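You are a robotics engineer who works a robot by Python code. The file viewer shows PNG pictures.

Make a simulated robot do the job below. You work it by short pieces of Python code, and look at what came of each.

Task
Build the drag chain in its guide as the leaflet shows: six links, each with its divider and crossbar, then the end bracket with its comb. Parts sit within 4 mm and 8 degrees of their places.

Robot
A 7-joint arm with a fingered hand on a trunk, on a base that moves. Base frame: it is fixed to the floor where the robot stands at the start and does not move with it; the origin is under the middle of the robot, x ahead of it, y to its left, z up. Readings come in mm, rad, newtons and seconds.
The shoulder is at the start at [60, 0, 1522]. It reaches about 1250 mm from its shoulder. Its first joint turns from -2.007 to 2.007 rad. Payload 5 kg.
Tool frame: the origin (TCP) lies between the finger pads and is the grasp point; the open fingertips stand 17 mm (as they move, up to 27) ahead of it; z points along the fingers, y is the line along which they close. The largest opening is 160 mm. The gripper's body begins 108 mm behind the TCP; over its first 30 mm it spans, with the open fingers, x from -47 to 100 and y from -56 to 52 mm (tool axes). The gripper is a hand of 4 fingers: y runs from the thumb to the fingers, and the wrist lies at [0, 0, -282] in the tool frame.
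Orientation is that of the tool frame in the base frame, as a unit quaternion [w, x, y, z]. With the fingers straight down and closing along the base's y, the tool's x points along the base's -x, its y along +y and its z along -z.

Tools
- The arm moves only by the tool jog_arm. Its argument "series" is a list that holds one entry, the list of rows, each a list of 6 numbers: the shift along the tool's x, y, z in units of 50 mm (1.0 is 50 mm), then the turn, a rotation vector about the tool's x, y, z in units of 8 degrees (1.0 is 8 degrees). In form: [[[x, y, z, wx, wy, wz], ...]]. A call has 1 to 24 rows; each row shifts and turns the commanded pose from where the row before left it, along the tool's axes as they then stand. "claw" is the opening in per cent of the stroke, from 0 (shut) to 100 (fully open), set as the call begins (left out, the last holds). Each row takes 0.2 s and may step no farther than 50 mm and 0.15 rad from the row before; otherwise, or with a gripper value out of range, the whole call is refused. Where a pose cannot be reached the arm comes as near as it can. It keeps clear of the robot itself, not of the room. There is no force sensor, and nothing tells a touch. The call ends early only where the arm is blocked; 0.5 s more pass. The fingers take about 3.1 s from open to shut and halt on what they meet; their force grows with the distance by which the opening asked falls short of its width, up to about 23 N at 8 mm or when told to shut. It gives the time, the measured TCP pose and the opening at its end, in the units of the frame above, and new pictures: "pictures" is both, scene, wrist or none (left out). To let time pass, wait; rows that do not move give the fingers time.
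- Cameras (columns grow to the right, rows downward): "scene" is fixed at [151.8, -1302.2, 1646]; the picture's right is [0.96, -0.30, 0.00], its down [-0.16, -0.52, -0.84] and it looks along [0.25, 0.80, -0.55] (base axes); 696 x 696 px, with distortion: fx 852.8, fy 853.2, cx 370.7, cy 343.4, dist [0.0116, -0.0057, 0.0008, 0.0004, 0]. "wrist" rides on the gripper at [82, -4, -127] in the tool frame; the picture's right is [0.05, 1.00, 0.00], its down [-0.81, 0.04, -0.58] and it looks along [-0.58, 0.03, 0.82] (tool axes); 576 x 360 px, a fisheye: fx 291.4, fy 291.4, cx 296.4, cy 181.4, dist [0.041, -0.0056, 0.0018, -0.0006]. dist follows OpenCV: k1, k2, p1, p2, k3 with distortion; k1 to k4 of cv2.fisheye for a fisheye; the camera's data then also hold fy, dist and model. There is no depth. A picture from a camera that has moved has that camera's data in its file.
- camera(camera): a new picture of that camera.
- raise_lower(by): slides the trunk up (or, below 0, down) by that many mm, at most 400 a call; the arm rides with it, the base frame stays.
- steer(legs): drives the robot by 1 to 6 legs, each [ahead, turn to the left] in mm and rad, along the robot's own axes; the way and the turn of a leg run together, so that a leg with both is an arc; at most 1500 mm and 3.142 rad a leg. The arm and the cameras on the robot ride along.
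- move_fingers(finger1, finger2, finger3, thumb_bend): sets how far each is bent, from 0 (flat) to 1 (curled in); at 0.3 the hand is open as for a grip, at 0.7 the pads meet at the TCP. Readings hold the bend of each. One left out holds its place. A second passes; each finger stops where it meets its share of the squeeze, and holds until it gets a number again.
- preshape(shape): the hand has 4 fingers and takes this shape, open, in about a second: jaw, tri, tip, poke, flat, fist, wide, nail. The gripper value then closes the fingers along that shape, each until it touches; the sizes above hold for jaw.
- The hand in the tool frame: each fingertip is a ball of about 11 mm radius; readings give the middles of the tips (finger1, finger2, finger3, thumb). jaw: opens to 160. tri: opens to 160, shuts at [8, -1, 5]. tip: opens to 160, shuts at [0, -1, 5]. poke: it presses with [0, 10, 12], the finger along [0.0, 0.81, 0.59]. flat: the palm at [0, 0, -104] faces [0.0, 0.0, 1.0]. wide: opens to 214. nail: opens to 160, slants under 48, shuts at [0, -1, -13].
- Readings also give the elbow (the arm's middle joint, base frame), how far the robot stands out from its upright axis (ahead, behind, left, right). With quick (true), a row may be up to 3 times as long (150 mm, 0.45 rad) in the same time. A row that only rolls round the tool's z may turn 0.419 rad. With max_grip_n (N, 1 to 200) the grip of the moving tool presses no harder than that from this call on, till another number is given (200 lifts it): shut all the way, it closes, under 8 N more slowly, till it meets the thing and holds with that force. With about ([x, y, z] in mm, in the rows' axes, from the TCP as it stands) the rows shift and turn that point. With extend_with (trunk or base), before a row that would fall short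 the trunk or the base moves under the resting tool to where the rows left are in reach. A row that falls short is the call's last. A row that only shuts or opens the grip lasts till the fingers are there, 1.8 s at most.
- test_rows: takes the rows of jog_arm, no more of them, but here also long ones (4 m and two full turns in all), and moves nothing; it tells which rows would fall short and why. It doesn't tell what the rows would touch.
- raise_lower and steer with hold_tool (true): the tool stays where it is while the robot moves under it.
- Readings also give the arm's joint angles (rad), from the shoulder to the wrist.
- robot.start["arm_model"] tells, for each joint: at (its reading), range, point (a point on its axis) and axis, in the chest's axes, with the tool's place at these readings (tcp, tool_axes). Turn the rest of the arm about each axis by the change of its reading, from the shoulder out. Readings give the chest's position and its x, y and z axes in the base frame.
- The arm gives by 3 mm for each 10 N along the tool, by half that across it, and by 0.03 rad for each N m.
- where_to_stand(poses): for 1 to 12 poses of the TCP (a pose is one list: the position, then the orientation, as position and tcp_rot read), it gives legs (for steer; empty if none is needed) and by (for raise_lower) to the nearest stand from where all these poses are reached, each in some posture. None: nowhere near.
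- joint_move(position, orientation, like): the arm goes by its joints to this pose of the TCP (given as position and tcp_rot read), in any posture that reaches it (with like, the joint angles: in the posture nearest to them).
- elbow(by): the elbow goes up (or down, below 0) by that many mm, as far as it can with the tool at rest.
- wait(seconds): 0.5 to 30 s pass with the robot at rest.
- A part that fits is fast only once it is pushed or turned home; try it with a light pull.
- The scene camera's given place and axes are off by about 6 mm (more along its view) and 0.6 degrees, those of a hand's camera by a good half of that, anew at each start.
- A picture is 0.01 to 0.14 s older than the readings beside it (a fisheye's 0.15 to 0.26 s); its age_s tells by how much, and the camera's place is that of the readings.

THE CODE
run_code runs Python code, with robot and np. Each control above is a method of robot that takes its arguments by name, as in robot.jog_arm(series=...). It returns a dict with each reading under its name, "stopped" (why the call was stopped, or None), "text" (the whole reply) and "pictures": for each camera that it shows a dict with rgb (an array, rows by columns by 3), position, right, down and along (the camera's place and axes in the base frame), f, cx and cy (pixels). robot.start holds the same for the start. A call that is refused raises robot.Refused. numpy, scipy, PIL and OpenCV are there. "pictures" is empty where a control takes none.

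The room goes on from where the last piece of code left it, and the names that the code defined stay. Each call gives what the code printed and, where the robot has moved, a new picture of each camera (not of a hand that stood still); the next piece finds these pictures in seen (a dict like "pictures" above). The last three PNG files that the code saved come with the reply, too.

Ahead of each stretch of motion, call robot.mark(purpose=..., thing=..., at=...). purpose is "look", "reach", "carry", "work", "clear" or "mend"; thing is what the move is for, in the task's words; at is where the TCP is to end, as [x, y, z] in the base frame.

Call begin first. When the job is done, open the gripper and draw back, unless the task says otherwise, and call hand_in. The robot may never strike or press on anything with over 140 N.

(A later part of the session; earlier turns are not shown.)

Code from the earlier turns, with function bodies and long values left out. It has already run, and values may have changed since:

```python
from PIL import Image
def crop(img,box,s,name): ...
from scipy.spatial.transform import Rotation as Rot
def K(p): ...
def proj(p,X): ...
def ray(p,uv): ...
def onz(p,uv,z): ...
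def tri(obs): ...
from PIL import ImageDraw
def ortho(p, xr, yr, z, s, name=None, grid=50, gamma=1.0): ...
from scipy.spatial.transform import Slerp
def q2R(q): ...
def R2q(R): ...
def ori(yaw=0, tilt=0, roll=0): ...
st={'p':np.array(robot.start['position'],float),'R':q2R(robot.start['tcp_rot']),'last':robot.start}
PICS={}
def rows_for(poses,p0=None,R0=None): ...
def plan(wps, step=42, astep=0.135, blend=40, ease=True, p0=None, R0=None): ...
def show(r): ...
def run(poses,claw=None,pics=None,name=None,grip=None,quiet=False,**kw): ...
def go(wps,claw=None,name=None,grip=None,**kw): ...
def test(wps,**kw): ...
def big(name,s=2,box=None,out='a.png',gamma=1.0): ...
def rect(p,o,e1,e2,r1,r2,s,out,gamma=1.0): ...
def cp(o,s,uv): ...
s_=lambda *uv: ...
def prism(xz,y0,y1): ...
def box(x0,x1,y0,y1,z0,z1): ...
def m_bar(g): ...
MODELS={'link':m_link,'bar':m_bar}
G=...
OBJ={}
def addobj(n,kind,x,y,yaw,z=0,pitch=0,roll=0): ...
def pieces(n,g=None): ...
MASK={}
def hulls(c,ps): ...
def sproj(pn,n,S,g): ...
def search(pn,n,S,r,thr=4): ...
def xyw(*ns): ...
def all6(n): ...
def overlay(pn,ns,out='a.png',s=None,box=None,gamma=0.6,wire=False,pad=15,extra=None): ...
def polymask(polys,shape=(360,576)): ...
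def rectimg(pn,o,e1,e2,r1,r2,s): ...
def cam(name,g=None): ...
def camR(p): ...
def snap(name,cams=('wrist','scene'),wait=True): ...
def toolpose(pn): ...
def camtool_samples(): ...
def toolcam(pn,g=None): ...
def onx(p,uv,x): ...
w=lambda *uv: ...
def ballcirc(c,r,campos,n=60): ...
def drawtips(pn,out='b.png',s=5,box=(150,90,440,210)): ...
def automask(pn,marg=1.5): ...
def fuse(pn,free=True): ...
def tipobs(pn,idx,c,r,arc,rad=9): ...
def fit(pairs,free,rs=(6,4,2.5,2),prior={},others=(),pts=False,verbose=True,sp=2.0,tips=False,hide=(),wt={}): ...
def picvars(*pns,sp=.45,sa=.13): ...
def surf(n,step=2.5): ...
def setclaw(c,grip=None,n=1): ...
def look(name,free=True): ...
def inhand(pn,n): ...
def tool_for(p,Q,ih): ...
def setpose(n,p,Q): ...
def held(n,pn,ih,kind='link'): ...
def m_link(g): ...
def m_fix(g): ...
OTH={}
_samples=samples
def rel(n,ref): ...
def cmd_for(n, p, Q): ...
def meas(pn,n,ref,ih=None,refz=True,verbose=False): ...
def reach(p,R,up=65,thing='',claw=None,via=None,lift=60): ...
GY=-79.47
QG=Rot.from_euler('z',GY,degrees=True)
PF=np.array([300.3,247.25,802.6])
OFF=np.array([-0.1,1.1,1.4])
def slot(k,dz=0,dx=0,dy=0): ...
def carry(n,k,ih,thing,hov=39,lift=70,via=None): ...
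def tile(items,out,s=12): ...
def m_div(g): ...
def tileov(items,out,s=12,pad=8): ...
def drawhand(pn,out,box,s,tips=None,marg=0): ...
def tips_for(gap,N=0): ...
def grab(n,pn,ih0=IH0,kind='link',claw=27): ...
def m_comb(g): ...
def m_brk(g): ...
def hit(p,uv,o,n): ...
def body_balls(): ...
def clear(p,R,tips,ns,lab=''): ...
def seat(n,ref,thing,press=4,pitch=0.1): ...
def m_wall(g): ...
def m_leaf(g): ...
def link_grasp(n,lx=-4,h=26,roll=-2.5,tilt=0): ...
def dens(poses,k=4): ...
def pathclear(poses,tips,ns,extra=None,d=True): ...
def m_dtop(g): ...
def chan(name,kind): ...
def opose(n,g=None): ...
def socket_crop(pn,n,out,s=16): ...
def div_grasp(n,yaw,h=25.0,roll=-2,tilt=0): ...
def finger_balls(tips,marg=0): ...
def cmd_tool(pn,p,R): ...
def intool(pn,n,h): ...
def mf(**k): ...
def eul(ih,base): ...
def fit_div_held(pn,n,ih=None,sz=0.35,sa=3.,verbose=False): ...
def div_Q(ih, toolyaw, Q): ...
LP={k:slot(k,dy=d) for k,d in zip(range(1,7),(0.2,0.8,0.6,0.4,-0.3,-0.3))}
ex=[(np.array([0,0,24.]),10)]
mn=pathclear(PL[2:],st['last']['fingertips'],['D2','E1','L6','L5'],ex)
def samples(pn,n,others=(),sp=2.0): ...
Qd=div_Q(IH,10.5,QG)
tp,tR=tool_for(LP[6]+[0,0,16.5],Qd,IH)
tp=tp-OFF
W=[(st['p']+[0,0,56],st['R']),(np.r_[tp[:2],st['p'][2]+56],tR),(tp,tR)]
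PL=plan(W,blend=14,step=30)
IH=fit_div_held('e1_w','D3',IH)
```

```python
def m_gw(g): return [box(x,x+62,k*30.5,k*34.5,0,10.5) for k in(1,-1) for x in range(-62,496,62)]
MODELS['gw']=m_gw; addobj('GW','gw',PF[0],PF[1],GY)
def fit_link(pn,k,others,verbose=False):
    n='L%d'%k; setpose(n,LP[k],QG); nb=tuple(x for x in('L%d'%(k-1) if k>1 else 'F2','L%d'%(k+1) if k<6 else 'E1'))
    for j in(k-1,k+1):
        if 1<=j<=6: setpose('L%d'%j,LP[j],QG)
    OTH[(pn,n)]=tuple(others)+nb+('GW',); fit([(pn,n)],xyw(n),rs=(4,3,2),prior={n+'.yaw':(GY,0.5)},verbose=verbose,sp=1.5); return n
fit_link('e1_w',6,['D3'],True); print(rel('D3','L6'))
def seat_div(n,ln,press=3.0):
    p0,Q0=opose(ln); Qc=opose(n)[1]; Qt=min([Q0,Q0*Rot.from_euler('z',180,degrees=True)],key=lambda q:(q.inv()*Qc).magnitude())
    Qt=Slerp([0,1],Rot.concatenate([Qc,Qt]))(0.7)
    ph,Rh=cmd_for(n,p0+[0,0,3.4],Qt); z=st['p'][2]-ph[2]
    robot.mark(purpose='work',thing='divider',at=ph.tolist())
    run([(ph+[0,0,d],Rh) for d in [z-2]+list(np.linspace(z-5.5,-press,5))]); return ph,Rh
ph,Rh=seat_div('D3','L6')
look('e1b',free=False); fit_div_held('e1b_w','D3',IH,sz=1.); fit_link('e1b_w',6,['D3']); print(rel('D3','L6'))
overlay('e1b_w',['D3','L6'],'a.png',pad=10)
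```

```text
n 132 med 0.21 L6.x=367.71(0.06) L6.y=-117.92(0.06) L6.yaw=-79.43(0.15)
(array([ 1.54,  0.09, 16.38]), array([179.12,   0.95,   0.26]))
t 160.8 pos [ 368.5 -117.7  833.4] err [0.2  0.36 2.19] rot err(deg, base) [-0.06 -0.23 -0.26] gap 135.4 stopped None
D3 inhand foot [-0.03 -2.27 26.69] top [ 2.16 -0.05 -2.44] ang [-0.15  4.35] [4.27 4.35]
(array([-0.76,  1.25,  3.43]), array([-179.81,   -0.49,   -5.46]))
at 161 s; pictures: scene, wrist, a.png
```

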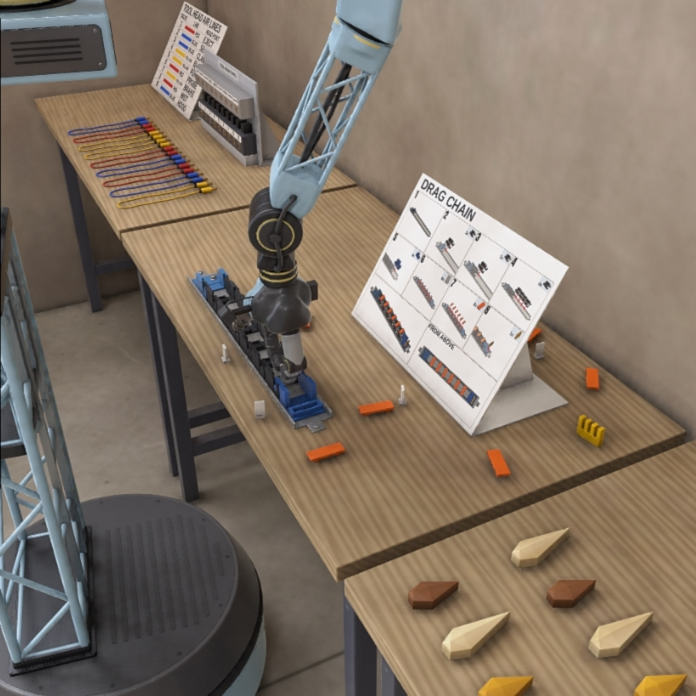

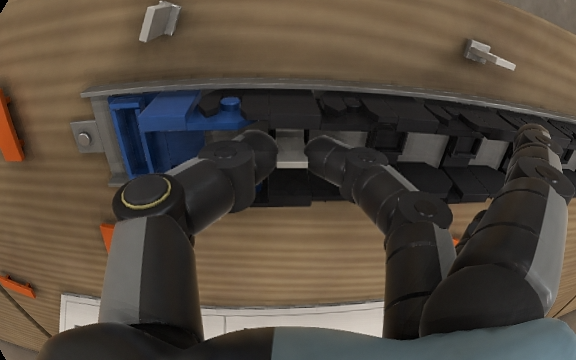

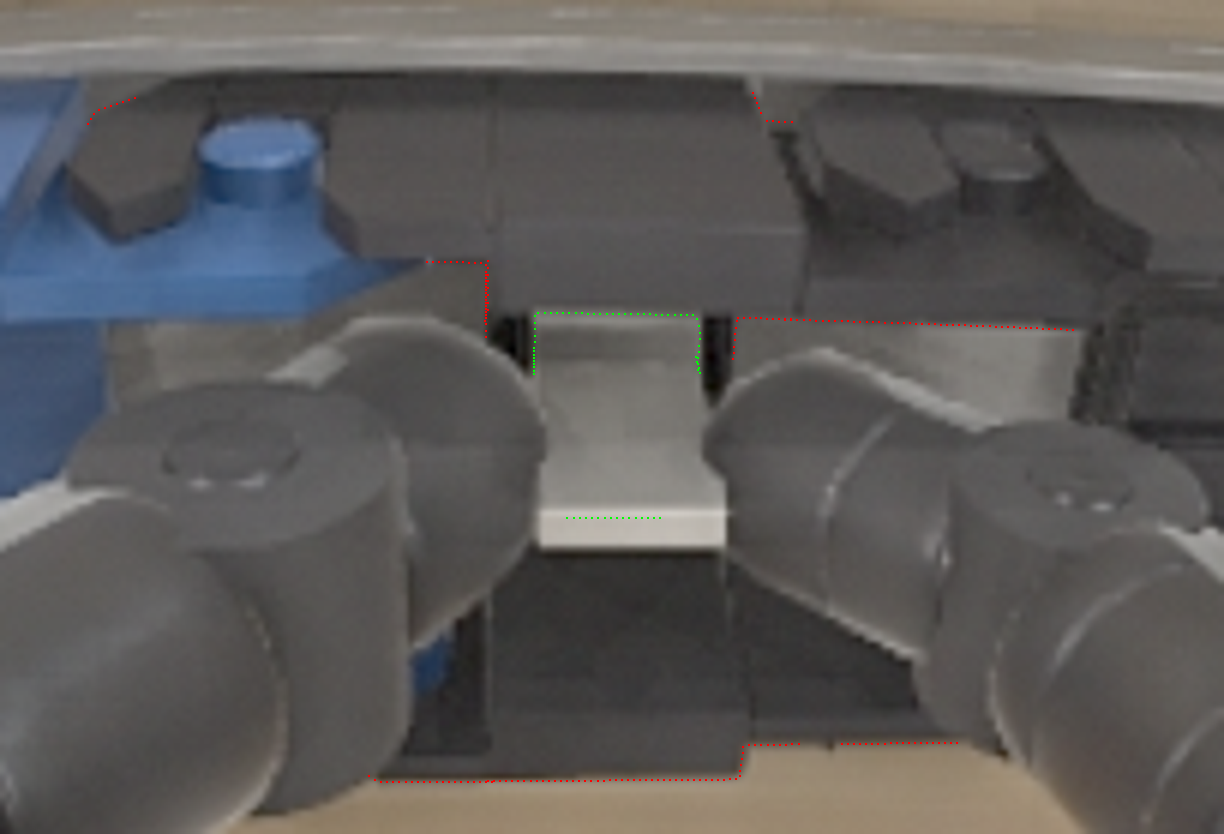

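```python
def top_check(pn,n,ln,verbose=False):
    p0,Q0=opose(ln); setpose(n,p0+[0,0,3.3],Q0); best=None
    for dy in(0,1.5,-1.5,3,-3):
        setpose(n,p0+Q0.apply([0,dy,3.3]),Q0); D=fit([(pn,n+'t')],xyw(n),rs=(3,2,1.5),sp=0.6,verbose=False)
        S=samples(pn,n+'t',(),0.6); q,ok=search(pn,n+'t',S,1.0,thr=6); sc=ok.mean()
        if best is None or sc>best[0]+0.02: best=(sc,opose(n))
    setpose(n,*best[1]); c=cam(pn); X=opose(n)[0]+[0,0,G['pH']]; d=X-c['position']; nn=Q0.apply([0,1,0]); Xc=c['position']+d*((p0-c['position'])@nn)/(d@nn)
    loc=Q0.inv().apply(opose(n)[0]-p0); yaw=((opose(n)[1]*Q0.inv()).as_euler('ZYX',degrees=True)[0]+90)%180-90
    print('score %.2f top if seated: along %.2f lateral %.2f yaw %.1f; if centred, proud by %.2f'%(best[0],loc[0],loc[1],yaw,Xc[2]-p0[2]-3.3-G['pH']),'in tool',intool(pn,n,G['pH'])); return loc
top_check('e1b_w','D3','L6'); overlay('e1b_w',['D3t'],'a.png',pad=30); print(st['last']['fingertips'])
```

```text
score 1.00 top if seated: along -0.62 lateral 1.37 yaw 0.5; if centred, proud by 2.07 in tool [-0.75  0.05 -2.38]
[[29.1, 126.0, -16.3], [-0.8, 14.7, 5.6], [-29.7, 126.1, -15.8], [-0.2, -20.2, 4.2]]
at 161 s; pictures: a.png
```

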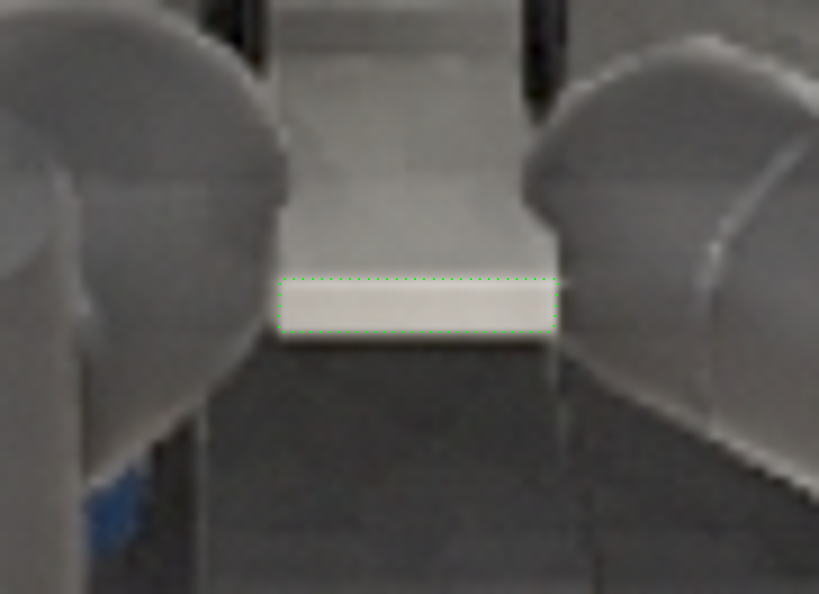

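```python
def cam_height(pn,ks,extra=()):
    # tool pose against the chain, from several links
    for k in range(1,7): setpose('L%d'%k,LP[k],QG)
    prs=[]
    for k in ks:
        n='L%d'%k; OTH[(pn,n)]=tuple(extra)+('GW','L%d'%(k-1) if k>1 else 'F2','L%d'%(k+1) if k<6 else 'E1'); prs.append((pn,n))
    pv=picvars(pn,sp=2,sa=.25); old={k:G[k] for k in pv}
    fit(prs,list(pv),rs=(4,3,2),prior=pv,verbose=False,sp=1.5); d=np.array([G[pn+'.d'+k] for k in 'xyz']); G.update(old)
    P=PICS[pn]['tool'][0]+d; print(pn,'tool by chain',P,'minus cmd',P-PICS[pn]['cmd'][0]); return P
cam_height('e1_w',(4,5,6),('D3',)); cam_height('e1b_w',(4,5,6),('D3',))
tile([('e1_w',(255,105,330,190)),('e1b_w',(255,105,330,190))],'a.png',10)
big('e1b_s',14,(262,345,332,420),'b.png',0.6)
```

```text
e1_w tool by chain [ 369.28 -120.16  848.12] minus cmd [ 0.57 -0.94  0.93]
e1b_w tool by chain [ 368.37 -117.66  832.43] minus cmd [0.06 0.41 1.22]
at 161 s; pictures: a.png, b.png
```

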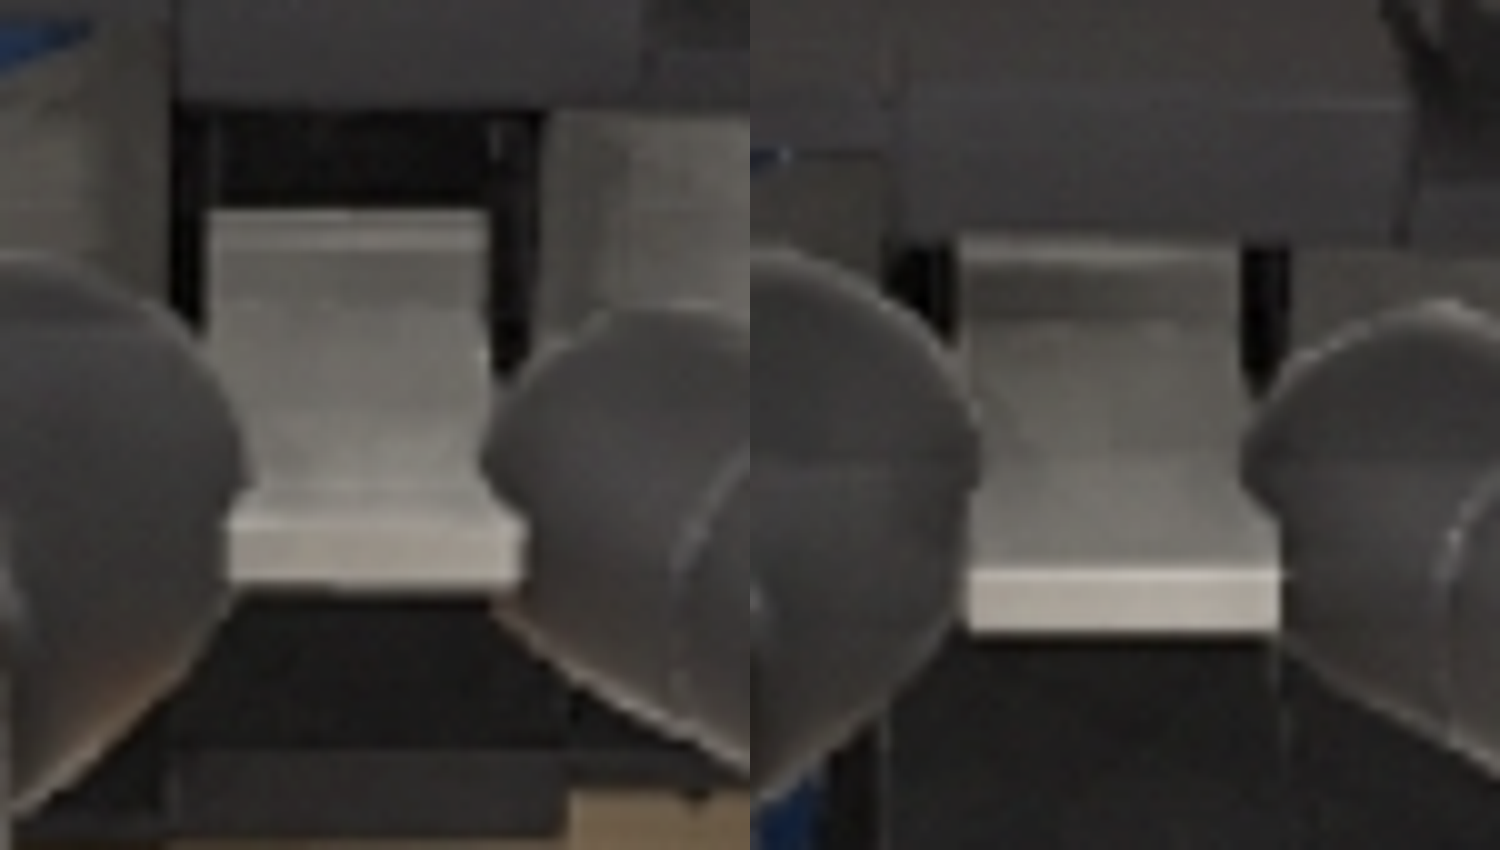

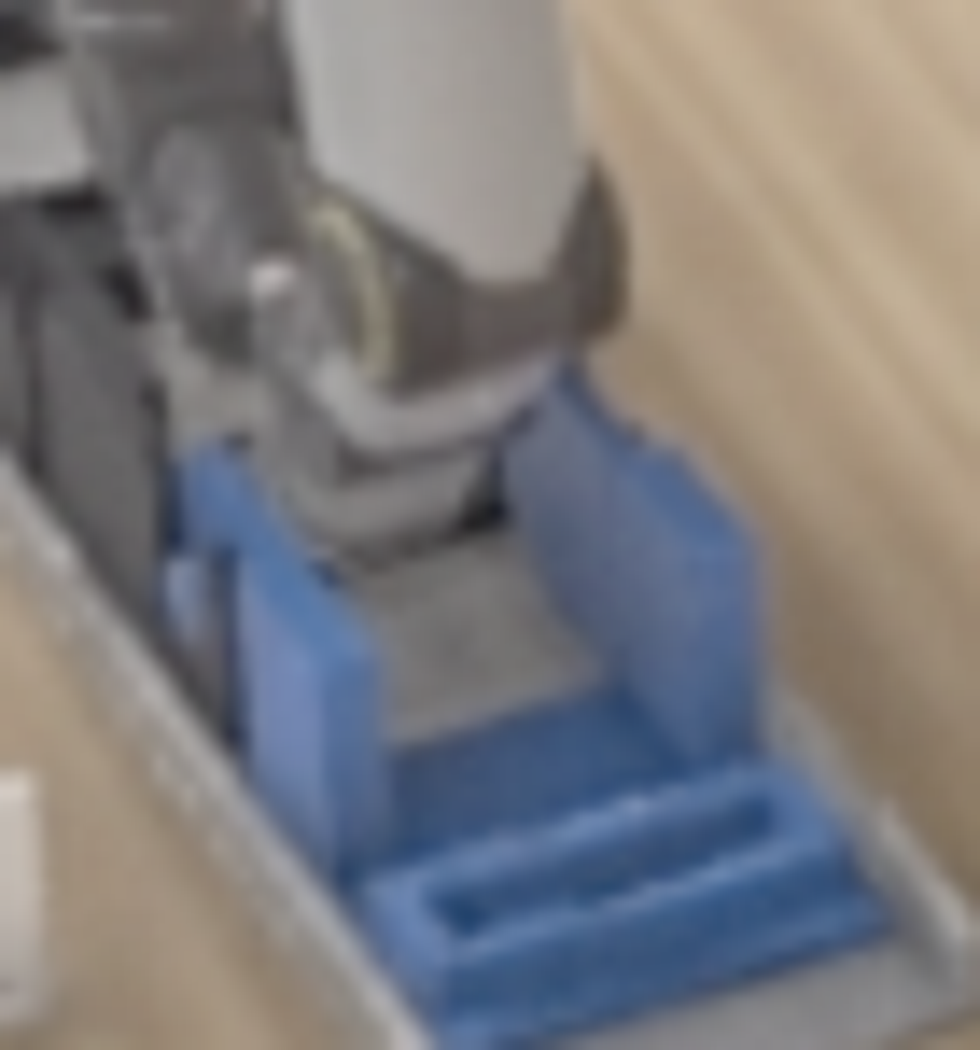

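```python
mf(finger2=0.70,thumb_bend=0.69)
look('e1c',free=False); fit_link('e1c_w',6,['D3']); top_check('e1c_w','D3','L6'); cam_height('e1c_w',(4,5,6),('D3',))
go([(st['p']-[0,0,4],st['R'])],step=2)
look('e1d',free=False); fit_link('e1d_w',6,['D3']); top_check('e1d_w','D3','L6'); cam_height('e1d_w',(4,5,6),('D3',)); print(st['last']['fingertips'])
tile([('e1c_w',(255,105,330,190)),('e1d_w',(255,105,330,190))],'a.png',10)
```

```text
bend [0.0, 0.63, 0.0, 0.7] tips [[29.1, 126.0, -16.3], [0.3, 21.5, 10.6], [-29.7, 126.1, -15.8], [-0.2, -12.4, 4.1]] t 162.3
score 0.43 top if seated: along 0.36 lateral 2.62 yaw 3.8; if centred, proud by 3.91 in tool [-2.51  0.73 -0.9 ]
e1c_w tool by chain [ 369.6  -121.19  833.16] minus cmd [ 1.29 -3.12  1.95]
t 164.0 pos [ 367.8 -117.1  830.5] err [-0.5   0.96  3.29] rot err(deg, base) [-0.06 -0.23 -0.26] gap 135.3 stopped None
score 1.00 top if seated: along -0.97 lateral 1.11 yaw 0.3; if centred, proud by 1.63 in tool [-0.84 -1.05 -6.02]
e1d_w tool by chain [ 367.55 -114.44  828.68] minus cmd [-0.76  3.62  1.48]
[[29.1, 126.0, -16.3], [0.3, 13.7, 7.3], [-29.7, 126.1, -15.8], [0.3, -21.3, 6.1]]
at 165 s; pictures: scene, wrist, a.png
```

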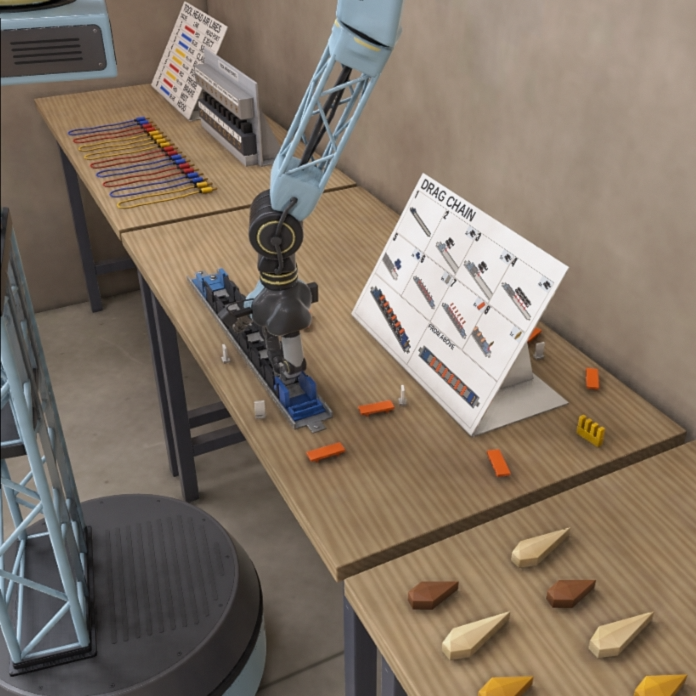

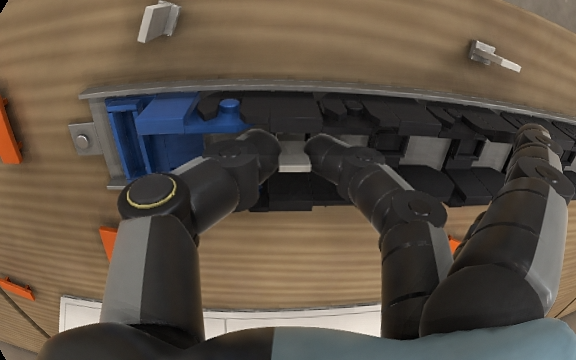

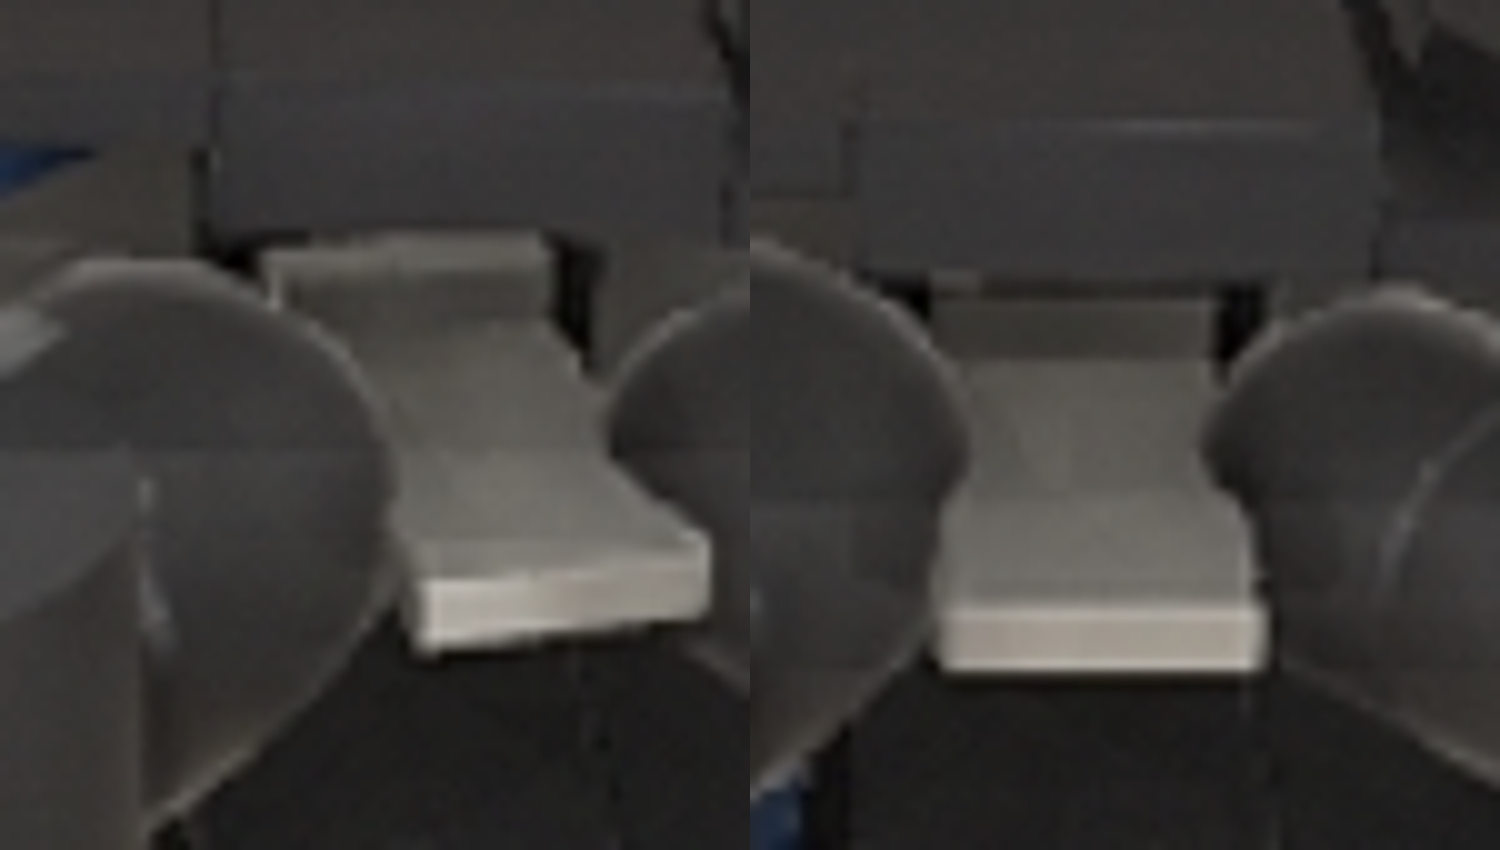

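```python
robot.mark(purpose='clear',thing='divider',at=(st['p']+[0,0,26]).tolist())
mf(finger2=0.635,thumb_bend=0.63)
go([(st['p']+[0,0,27],st['R'])],step=12)
look('e1e'); fit_link('e1e_w',6,['D3'],True); top_check('e1e_w','D3','L6'); cam_height('e1e_w',(4,5,6),('D3',))
overlay('e1e_w',['D3t','L6'],'a.png',pad=10)
big('e1e_s',14,(262,345,332,420),'b.png',0.6)
```

```text
bend [0.0, 0.63, 0.0, 0.63] tips [[29.1, 126.0, -16.3], [0.7, 25.3, 6.4], [-29.7, 126.1, -15.8], [-0.2, -27.0, 4.4]] t 166.2
t 167.4 pos [ 370.2 -116.2  854.5] err [1.9  1.86 0.29] rot err(deg, base) [-0.06 -0.23 -0.26] gap 141.9 stopped None
n 127 med 0.17 L6.x=368.18(0.07) L6.y=-118.88(0.09) L6.yaw=-79.84(0.17)
score 0.63 top if seated: along -0.00 lateral 1.11 yaw 1.7; if centred, proud by 2.00 in tool [ 0.64 -3.43 19.26]
e1e_w tool by chain [ 368.86 -120.02  855.83] minus cmd [ 0.56 -1.95  1.63]
at 168 s; pictures: scene, wrist, a.png, b.png
```

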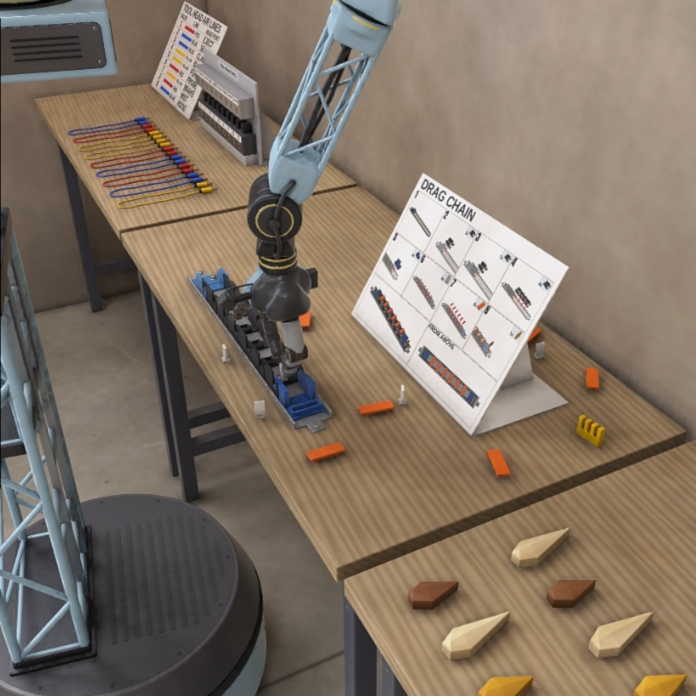

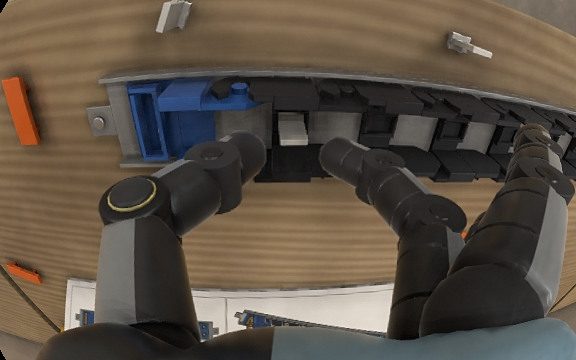

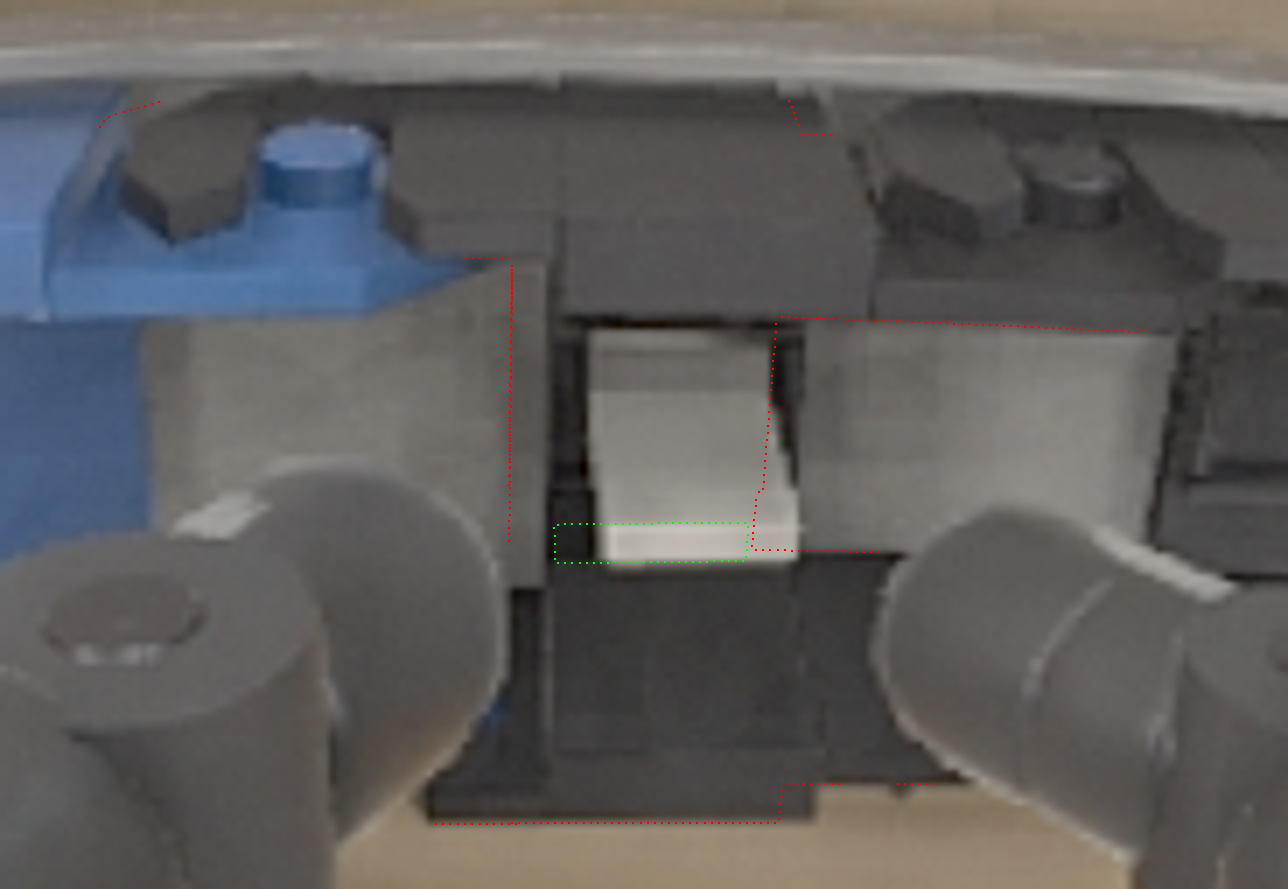

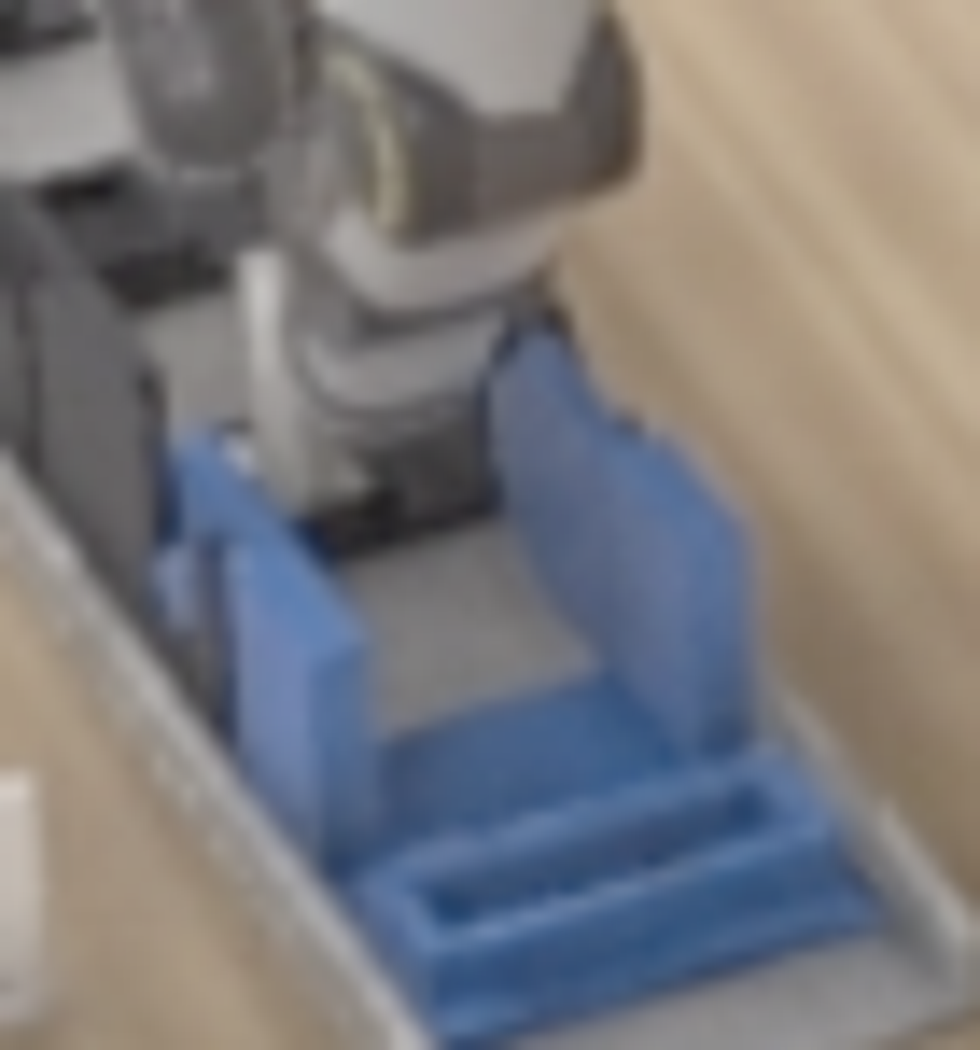

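```python
def fit_any(pn,n,p0,others=(),spread=(0,-2,-4,2,4),verbose=False):
    best=None; OTH[(pn,n)]=tuple(others)
    for dx in spread:
        setpose(n,p0+QG.apply([dx,0,0]),QG)
        try: fit([(pn,n)],xyw(n),rs=(3,2),prior={n+'.yaw':(GY,0.5)},verbose=False,sp=1.5)
        except Exception as e: continue
        S=samples(pn,n,(),1.0); q,ok=search(pn,n,S,1.0,thr=6); al=np.abs(S[3]@(lambda a:a/np.linalg.norm(a))(np.diff(proj(cam(pn),[opose(n)[0],opose(n)[0]+QG.apply([5,0,0])]),axis=0)[0]))>0.6
        sc=ok[al].sum()/max(al.sum(),1)+ok.mean()
        if best is None or sc>best[0]: best=(sc,opose(n))
    setpose(n,*best[1]); return best[0]
def nbrs(k): return ('GW','L%d'%(k-1) if k>1 else 'F2')+((('L%d'%(k+1),) if k<6 else ('E1',)) if k<7 else ())
def chain_state(pn,ks,extra=(),spread=(0,-2,-4,2)):
    for k in ks:
        n='L%d'%k if k<7 else 'E1'; sc=fit_any(pn,n,LP[k],tuple(extra)+nbrs(k),spread); print(pn,n,'score %.2f'%sc,'off nominal',QG.inv().apply(opose(n)[0]-slot(k))[:2],'yaw %.2f'%G[n+'.yaw'])
LP[7]=slot(7)
for k in range(1,7): setpose('L%d'%k,LP[k],QG)
chain_state('e1_w',(3,4,5,6,7),('D3',))
setpose('D3',slot(6,3.3,-4),QG)
chain_state('e1e_w',(3,4,5,6,7),('D3',))
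top_check('e1e_w','D3','L6')
overlay('e1e_w',['D3t','L6','L5','L4','E1'],'a.png',pad=10)
```

```text
e1_w L3 score 1.73 off nominal [-0.09  0.63] yaw -79.61
e1_w L4 score 1.94 off nominal [-0.31 -0.08] yaw -80.01
e1_w L5 score 1.91 off nominal [-0.8 -1. ] yaw -79.94
e1_w L6 score 1.68 off nominal [-0.66 -0.45] yaw -79.44
e1_w E1 score 1.93 off nominal [-0.1  0.2] yaw -79.28
e1e_w L3 score 1.80 off nominal [-1.6   0.12] yaw -79.60
e1e_w L4 score 1.95 off nominal [-2.29 -0.33] yaw -79.59
e1e_w L5 score 1.87 off nominal [-2.84 -0.77] yaw -79.46
e1e_w L6 score 1.90 off nominal [-3.38 -0.1 ] yaw -79.50
e1e_w E1 score 1.96 off nominal [-3.28 -0.02] yaw -79.17
score 1.00 top if seated: along -0.41 lateral 0.94 yaw 1.5; if centred, proud by 1.70 in tool [ 0.71  0.71 19.61]
at 168 s; pictures: a.png
```

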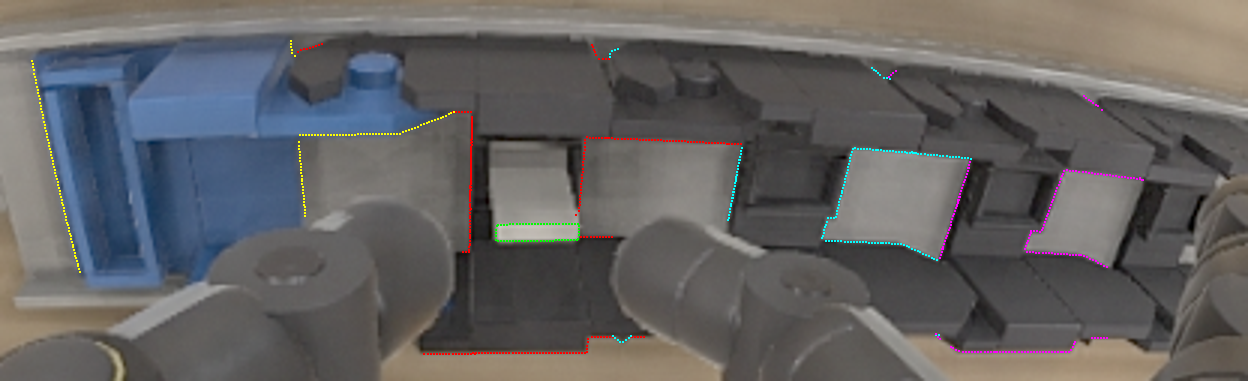

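```python
for k,d in zip(range(1,8),(-0.5,-1.1,-1.6,-2.3,-2.8,-3.3,-3.3)): LP[k]=slot(k,dx=d,dy={1:0.2,2:0.6,3:0.3,4:-0.2,5:-0.8,6:-0.2,7:0}[k])
robot.mark(purpose='work',thing='divider',at=(st['p']-[0,0,5]).tolist())
mf(finger2=0.69,thumb_bend=0.69)
z1=st['p'].copy()
pz=z1+st['R'].apply([0.6,0.7,0])
go([(pz-[0,0,3],st['R']),(pz-[0,0,11],st['R'])],step=3,blend=1)
look('e1f',free=False); cam_height('e1f_w',(4,5,6),('D3',)); print(st['last']['fingertips'])
big('e1f_w',9,(240,95,350,185),'a.png',0.7)
go([(z1,st['R'])],step=6)
look('e1g'); cam_height('e1g_w',(4,5,6),('D3',)); chain_state('e1g_w',(6,),('D3',),(0,)); top_check('e1g_w','D3','L6')
tile([('e1e_w',(260,100,330,165)),('e1g_w',(260,100,330,165))],'b.png',10)
```

```text
bend [0.0, 0.69, 0.0, 0.69] tips [[29.1, 126.0, -16.3], [0.5, 13.0, 5.4], [-29.7, 126.1, -15.8], [-0.4, -13.8, 3.0]] t 168.8
t 170.2 pos [ 369.4 -115.5  851.7] err [1.82 1.99 8.45] rot err(deg, base) [ 0.07 -0.33 -0.13] gap 130.9 stopped None
e1f_w tool by chain [ 367.92 -115.47  851.33] minus cmd [0.33 2.02 8.08]
[[29.1, 126.0, -16.3], [-0.3, 12.1, 6.1], [-29.7, 126.1, -15.8], [0.1, -14.9, 5.3]]
t 171.8 pos [ 367.9 -115.9  854.8] err [-0.4   2.16  0.59] rot err(deg, base) [-0.07 -0.12 -0.13] gap 130.3 stopped None
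e1g_w tool by chain [ 367.64 -116.57  854.86] minus cmd [-0.66  1.49  0.66]
e1g_w L6 score 1.83 off nominal [-3.57 -0.03] yaw -79.39
Traceback (most recent call last):
  File "code88", line 11, in <module>
    look('e1g'); cam_height('e1g_w',(4,5,6),('D3',)); chain_state('e1g_w',(6,),('D3',),(0,)); top_check('e1g_w','D3','L6')
                                                                                              ~~~~~~~~~^^^^^^^^^^^^^^^^^^^
  File "code83", line 5, in top_check
    setpose(n,p0+Q0.apply([0,dy,3.3]),Q0); D=fit([(pn,n+'t')],xyw(n),rs=(3,2,1.5),sp=0.6,verbose=False)
                                             ~~~^^^^^^^^^^^^^^^^^^^^^^^^^^^^^^^^^^^^^^^^^^^^^^^^^^^^^^^
  File "code21", line 33, in fit
    x0=np.array([G[k] for k in free],float); x=x0.copy(); fx=f(x); lam=1e-4
                                                             ~^^^
  File "code21", line 26, in f
    res=np.concatenate(res); fs=0.6 if r<=3 else 1.5
ValueError: need at least one array to concatenate
at 172 s; pictures: scene, wrist, a.png
```

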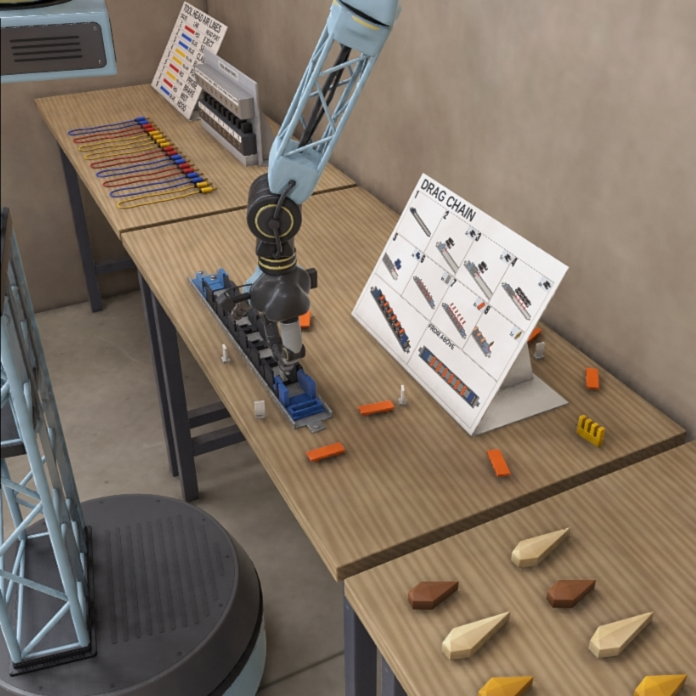

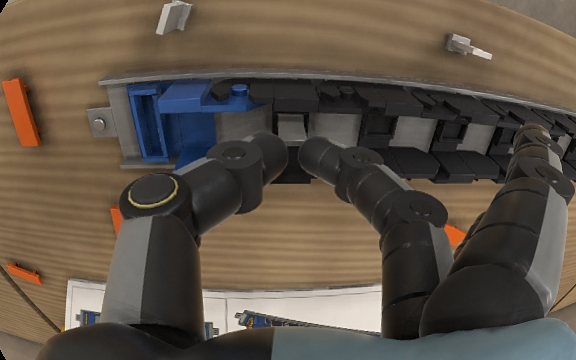

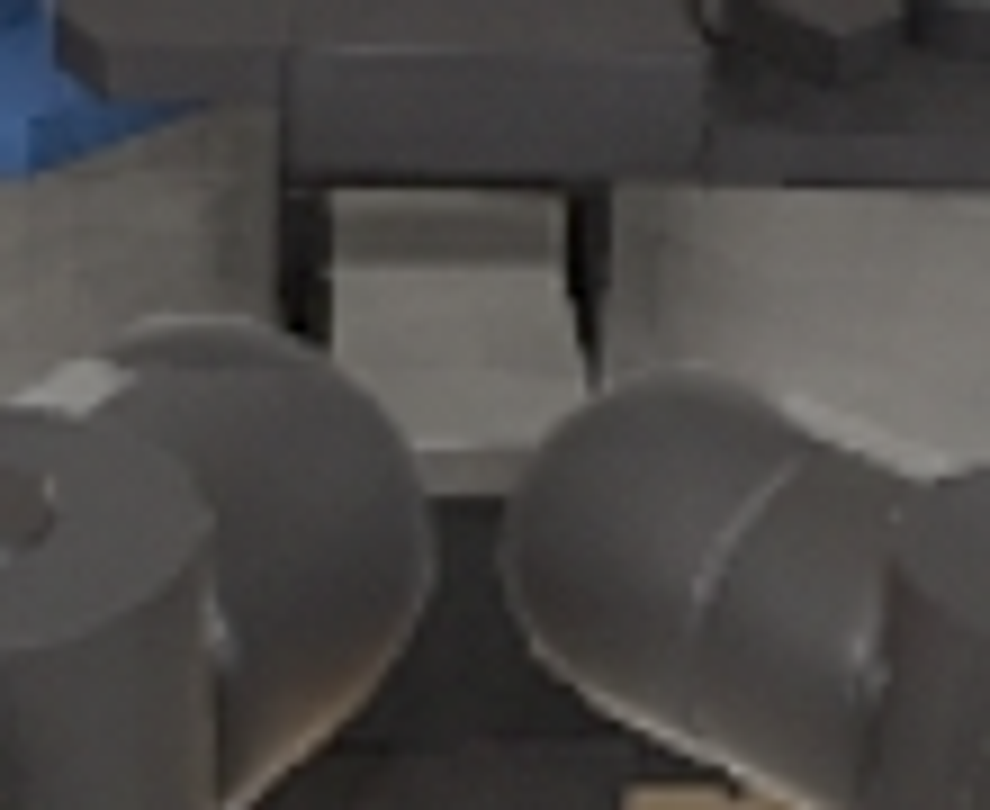

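```python
ims=[]
for pn in('e1e_w','e1g_w'):
    chain_state(pn,(6,),(),(0,)); p0,Q0=opose('L6')
    ims.append(rect(cam(pn),p0+Q0.apply([0,-1.8,0]),Q0.apply([-1,0,0]),np.array([0,0,1.]),(-20,20),(-10,45),16,None,0.7))
im=Image.new('RGB',(ims[0].width*2,ims[0].height)); im.paste(ims[0],(0,0)); im.paste(ims[1],(ims[0].width,0)); d=ImageDraw.Draw(im)
for h in range(0,45,5): d.line([ims[0].width-15,(h+10)*16,ims[0].width+15,(h+10)*16],fill=(0,255,0)); d.text((ims[0].width+18,(h+10)*16-5),str(h),fill=(0,255,0))
im.save('a.png')
```

```text
e1e_w L6 score 1.85 off nominal [-3.37 -0.12] yaw -79.55
e1g_w L6 score 1.83 off nominal [-3.57 -0.03] yaw -79.39
at 172 s; pictures: a.png
```

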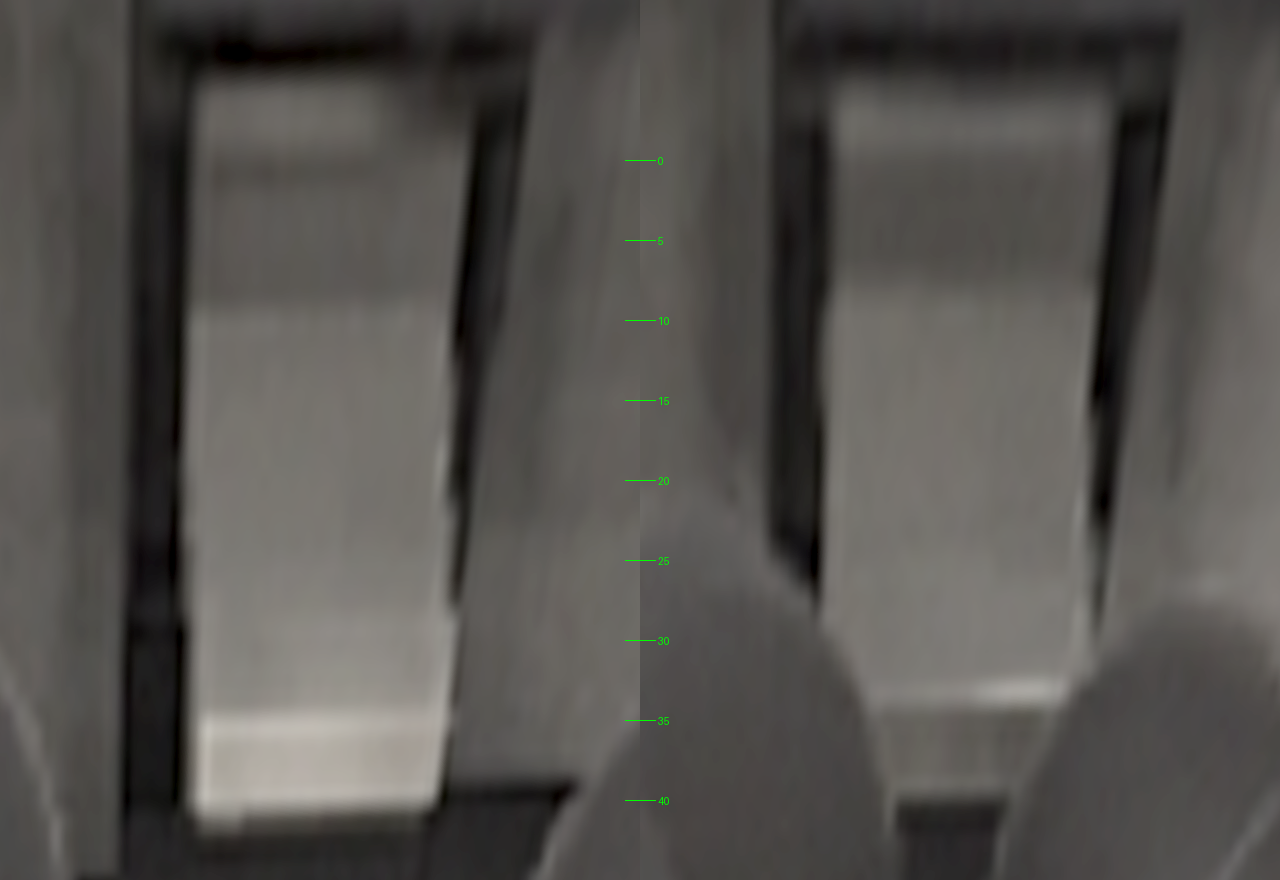

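```python
mf(finger2=0.635,thumb_bend=0.63)
look('e1h'); chain_state('e1h_w',(6,),(),(0,)); top_check('e1h_w','D3','L6')
t_=intool('e1h_w','D3',G['pH']); d_=st['R'].apply(t_-np.array([0,0,0.0])); print(t_)
zt_=st['p']+d_
go([(zt_+[0,0,10],st['R']),(zt_,st['R'])],step=8,blend=3)
mf(finger2=0.68,thumb_bend=0.672)
look('e1i'); cam_height('e1i_w',(4,5,6),('D3',)); chain_state('e1i_w',(6,),(),(0,)); top_check('e1i_w','D3','L6')
go([(st['p']+[0,0,3.5],st['R'])],step=2)
look('e1j'); cam_height('e1j_w',(4,5,6),('D3',)); chain_state('e1j_w',(6,),(),(0,)); top_check('e1j_w','D3','L6')
tile([('e1i_w',(255,105,330,190)),('e1j_w',(255,105,330,190))],'a.png',10)
```

```text
bend [0.0, 0.63, 0.0, 0.63] tips [[29.1, 126.0, -16.3], [-0.5, 23.6, 7.3], [-29.7, 126.1, -15.8], [-0.4, -27.3, 3.7]] t 173.1
e1h_w L6 score 1.81 off nominal [-3.67 -0.11] yaw -79.43
score 1.00 top if seated: along 0.15 lateral 0.55 yaw 2.1; if centred, proud by 0.99 in tool [-0.06  0.11 19.84]
[-0.06  0.11 19.84]
t 174.8 pos [ 369.6 -115.3  835.4] err [1.23 0.9  0.95] rot err(deg, base) [-0.07 -0.12 -0.13] gap 142.0 stopped None
bend [0.0, 0.67, 0.0, 0.68] tips [[29.1, 126.0, -16.3], [0.8, 14.7, 7.0], [-29.7, 126.1, -15.8], [-0.7, -19.3, 5.1]] t 176.0
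e1i_w tool by chain [ 368.47 -114.34  834.79] minus cmd [0.1  1.85 0.34]
e1i_w L6 score 1.67 off nominal [-2.59  0.03] yaw -79.62
score 1.00 top if seated: along -0.70 lateral 0.86 yaw 1.1; if centred, proud by 1.35 in tool [0.24 0.59 0.21]
t 177.1 pos [ 368.9 -115.1  838.3] err [0.53 1.1  0.35] rot err(deg, base) [-0.07 -0.12 -0.13] gap 134.3 stopped None
e1j_w tool by chain [ 368.37 -114.43  837.93] minus cmd [-0.01  1.77 -0.02]
e1j_w L6 score 1.84 off nominal [-2.78 -0.43] yaw -79.58
score 0.99 top if seated: along -0.86 lateral 3.08 yaw 0.7; if centred, proud by 4.83 in tool [-1.65  0.53  3.22]
at 178 s; pictures: scene, wrist, a.png
```

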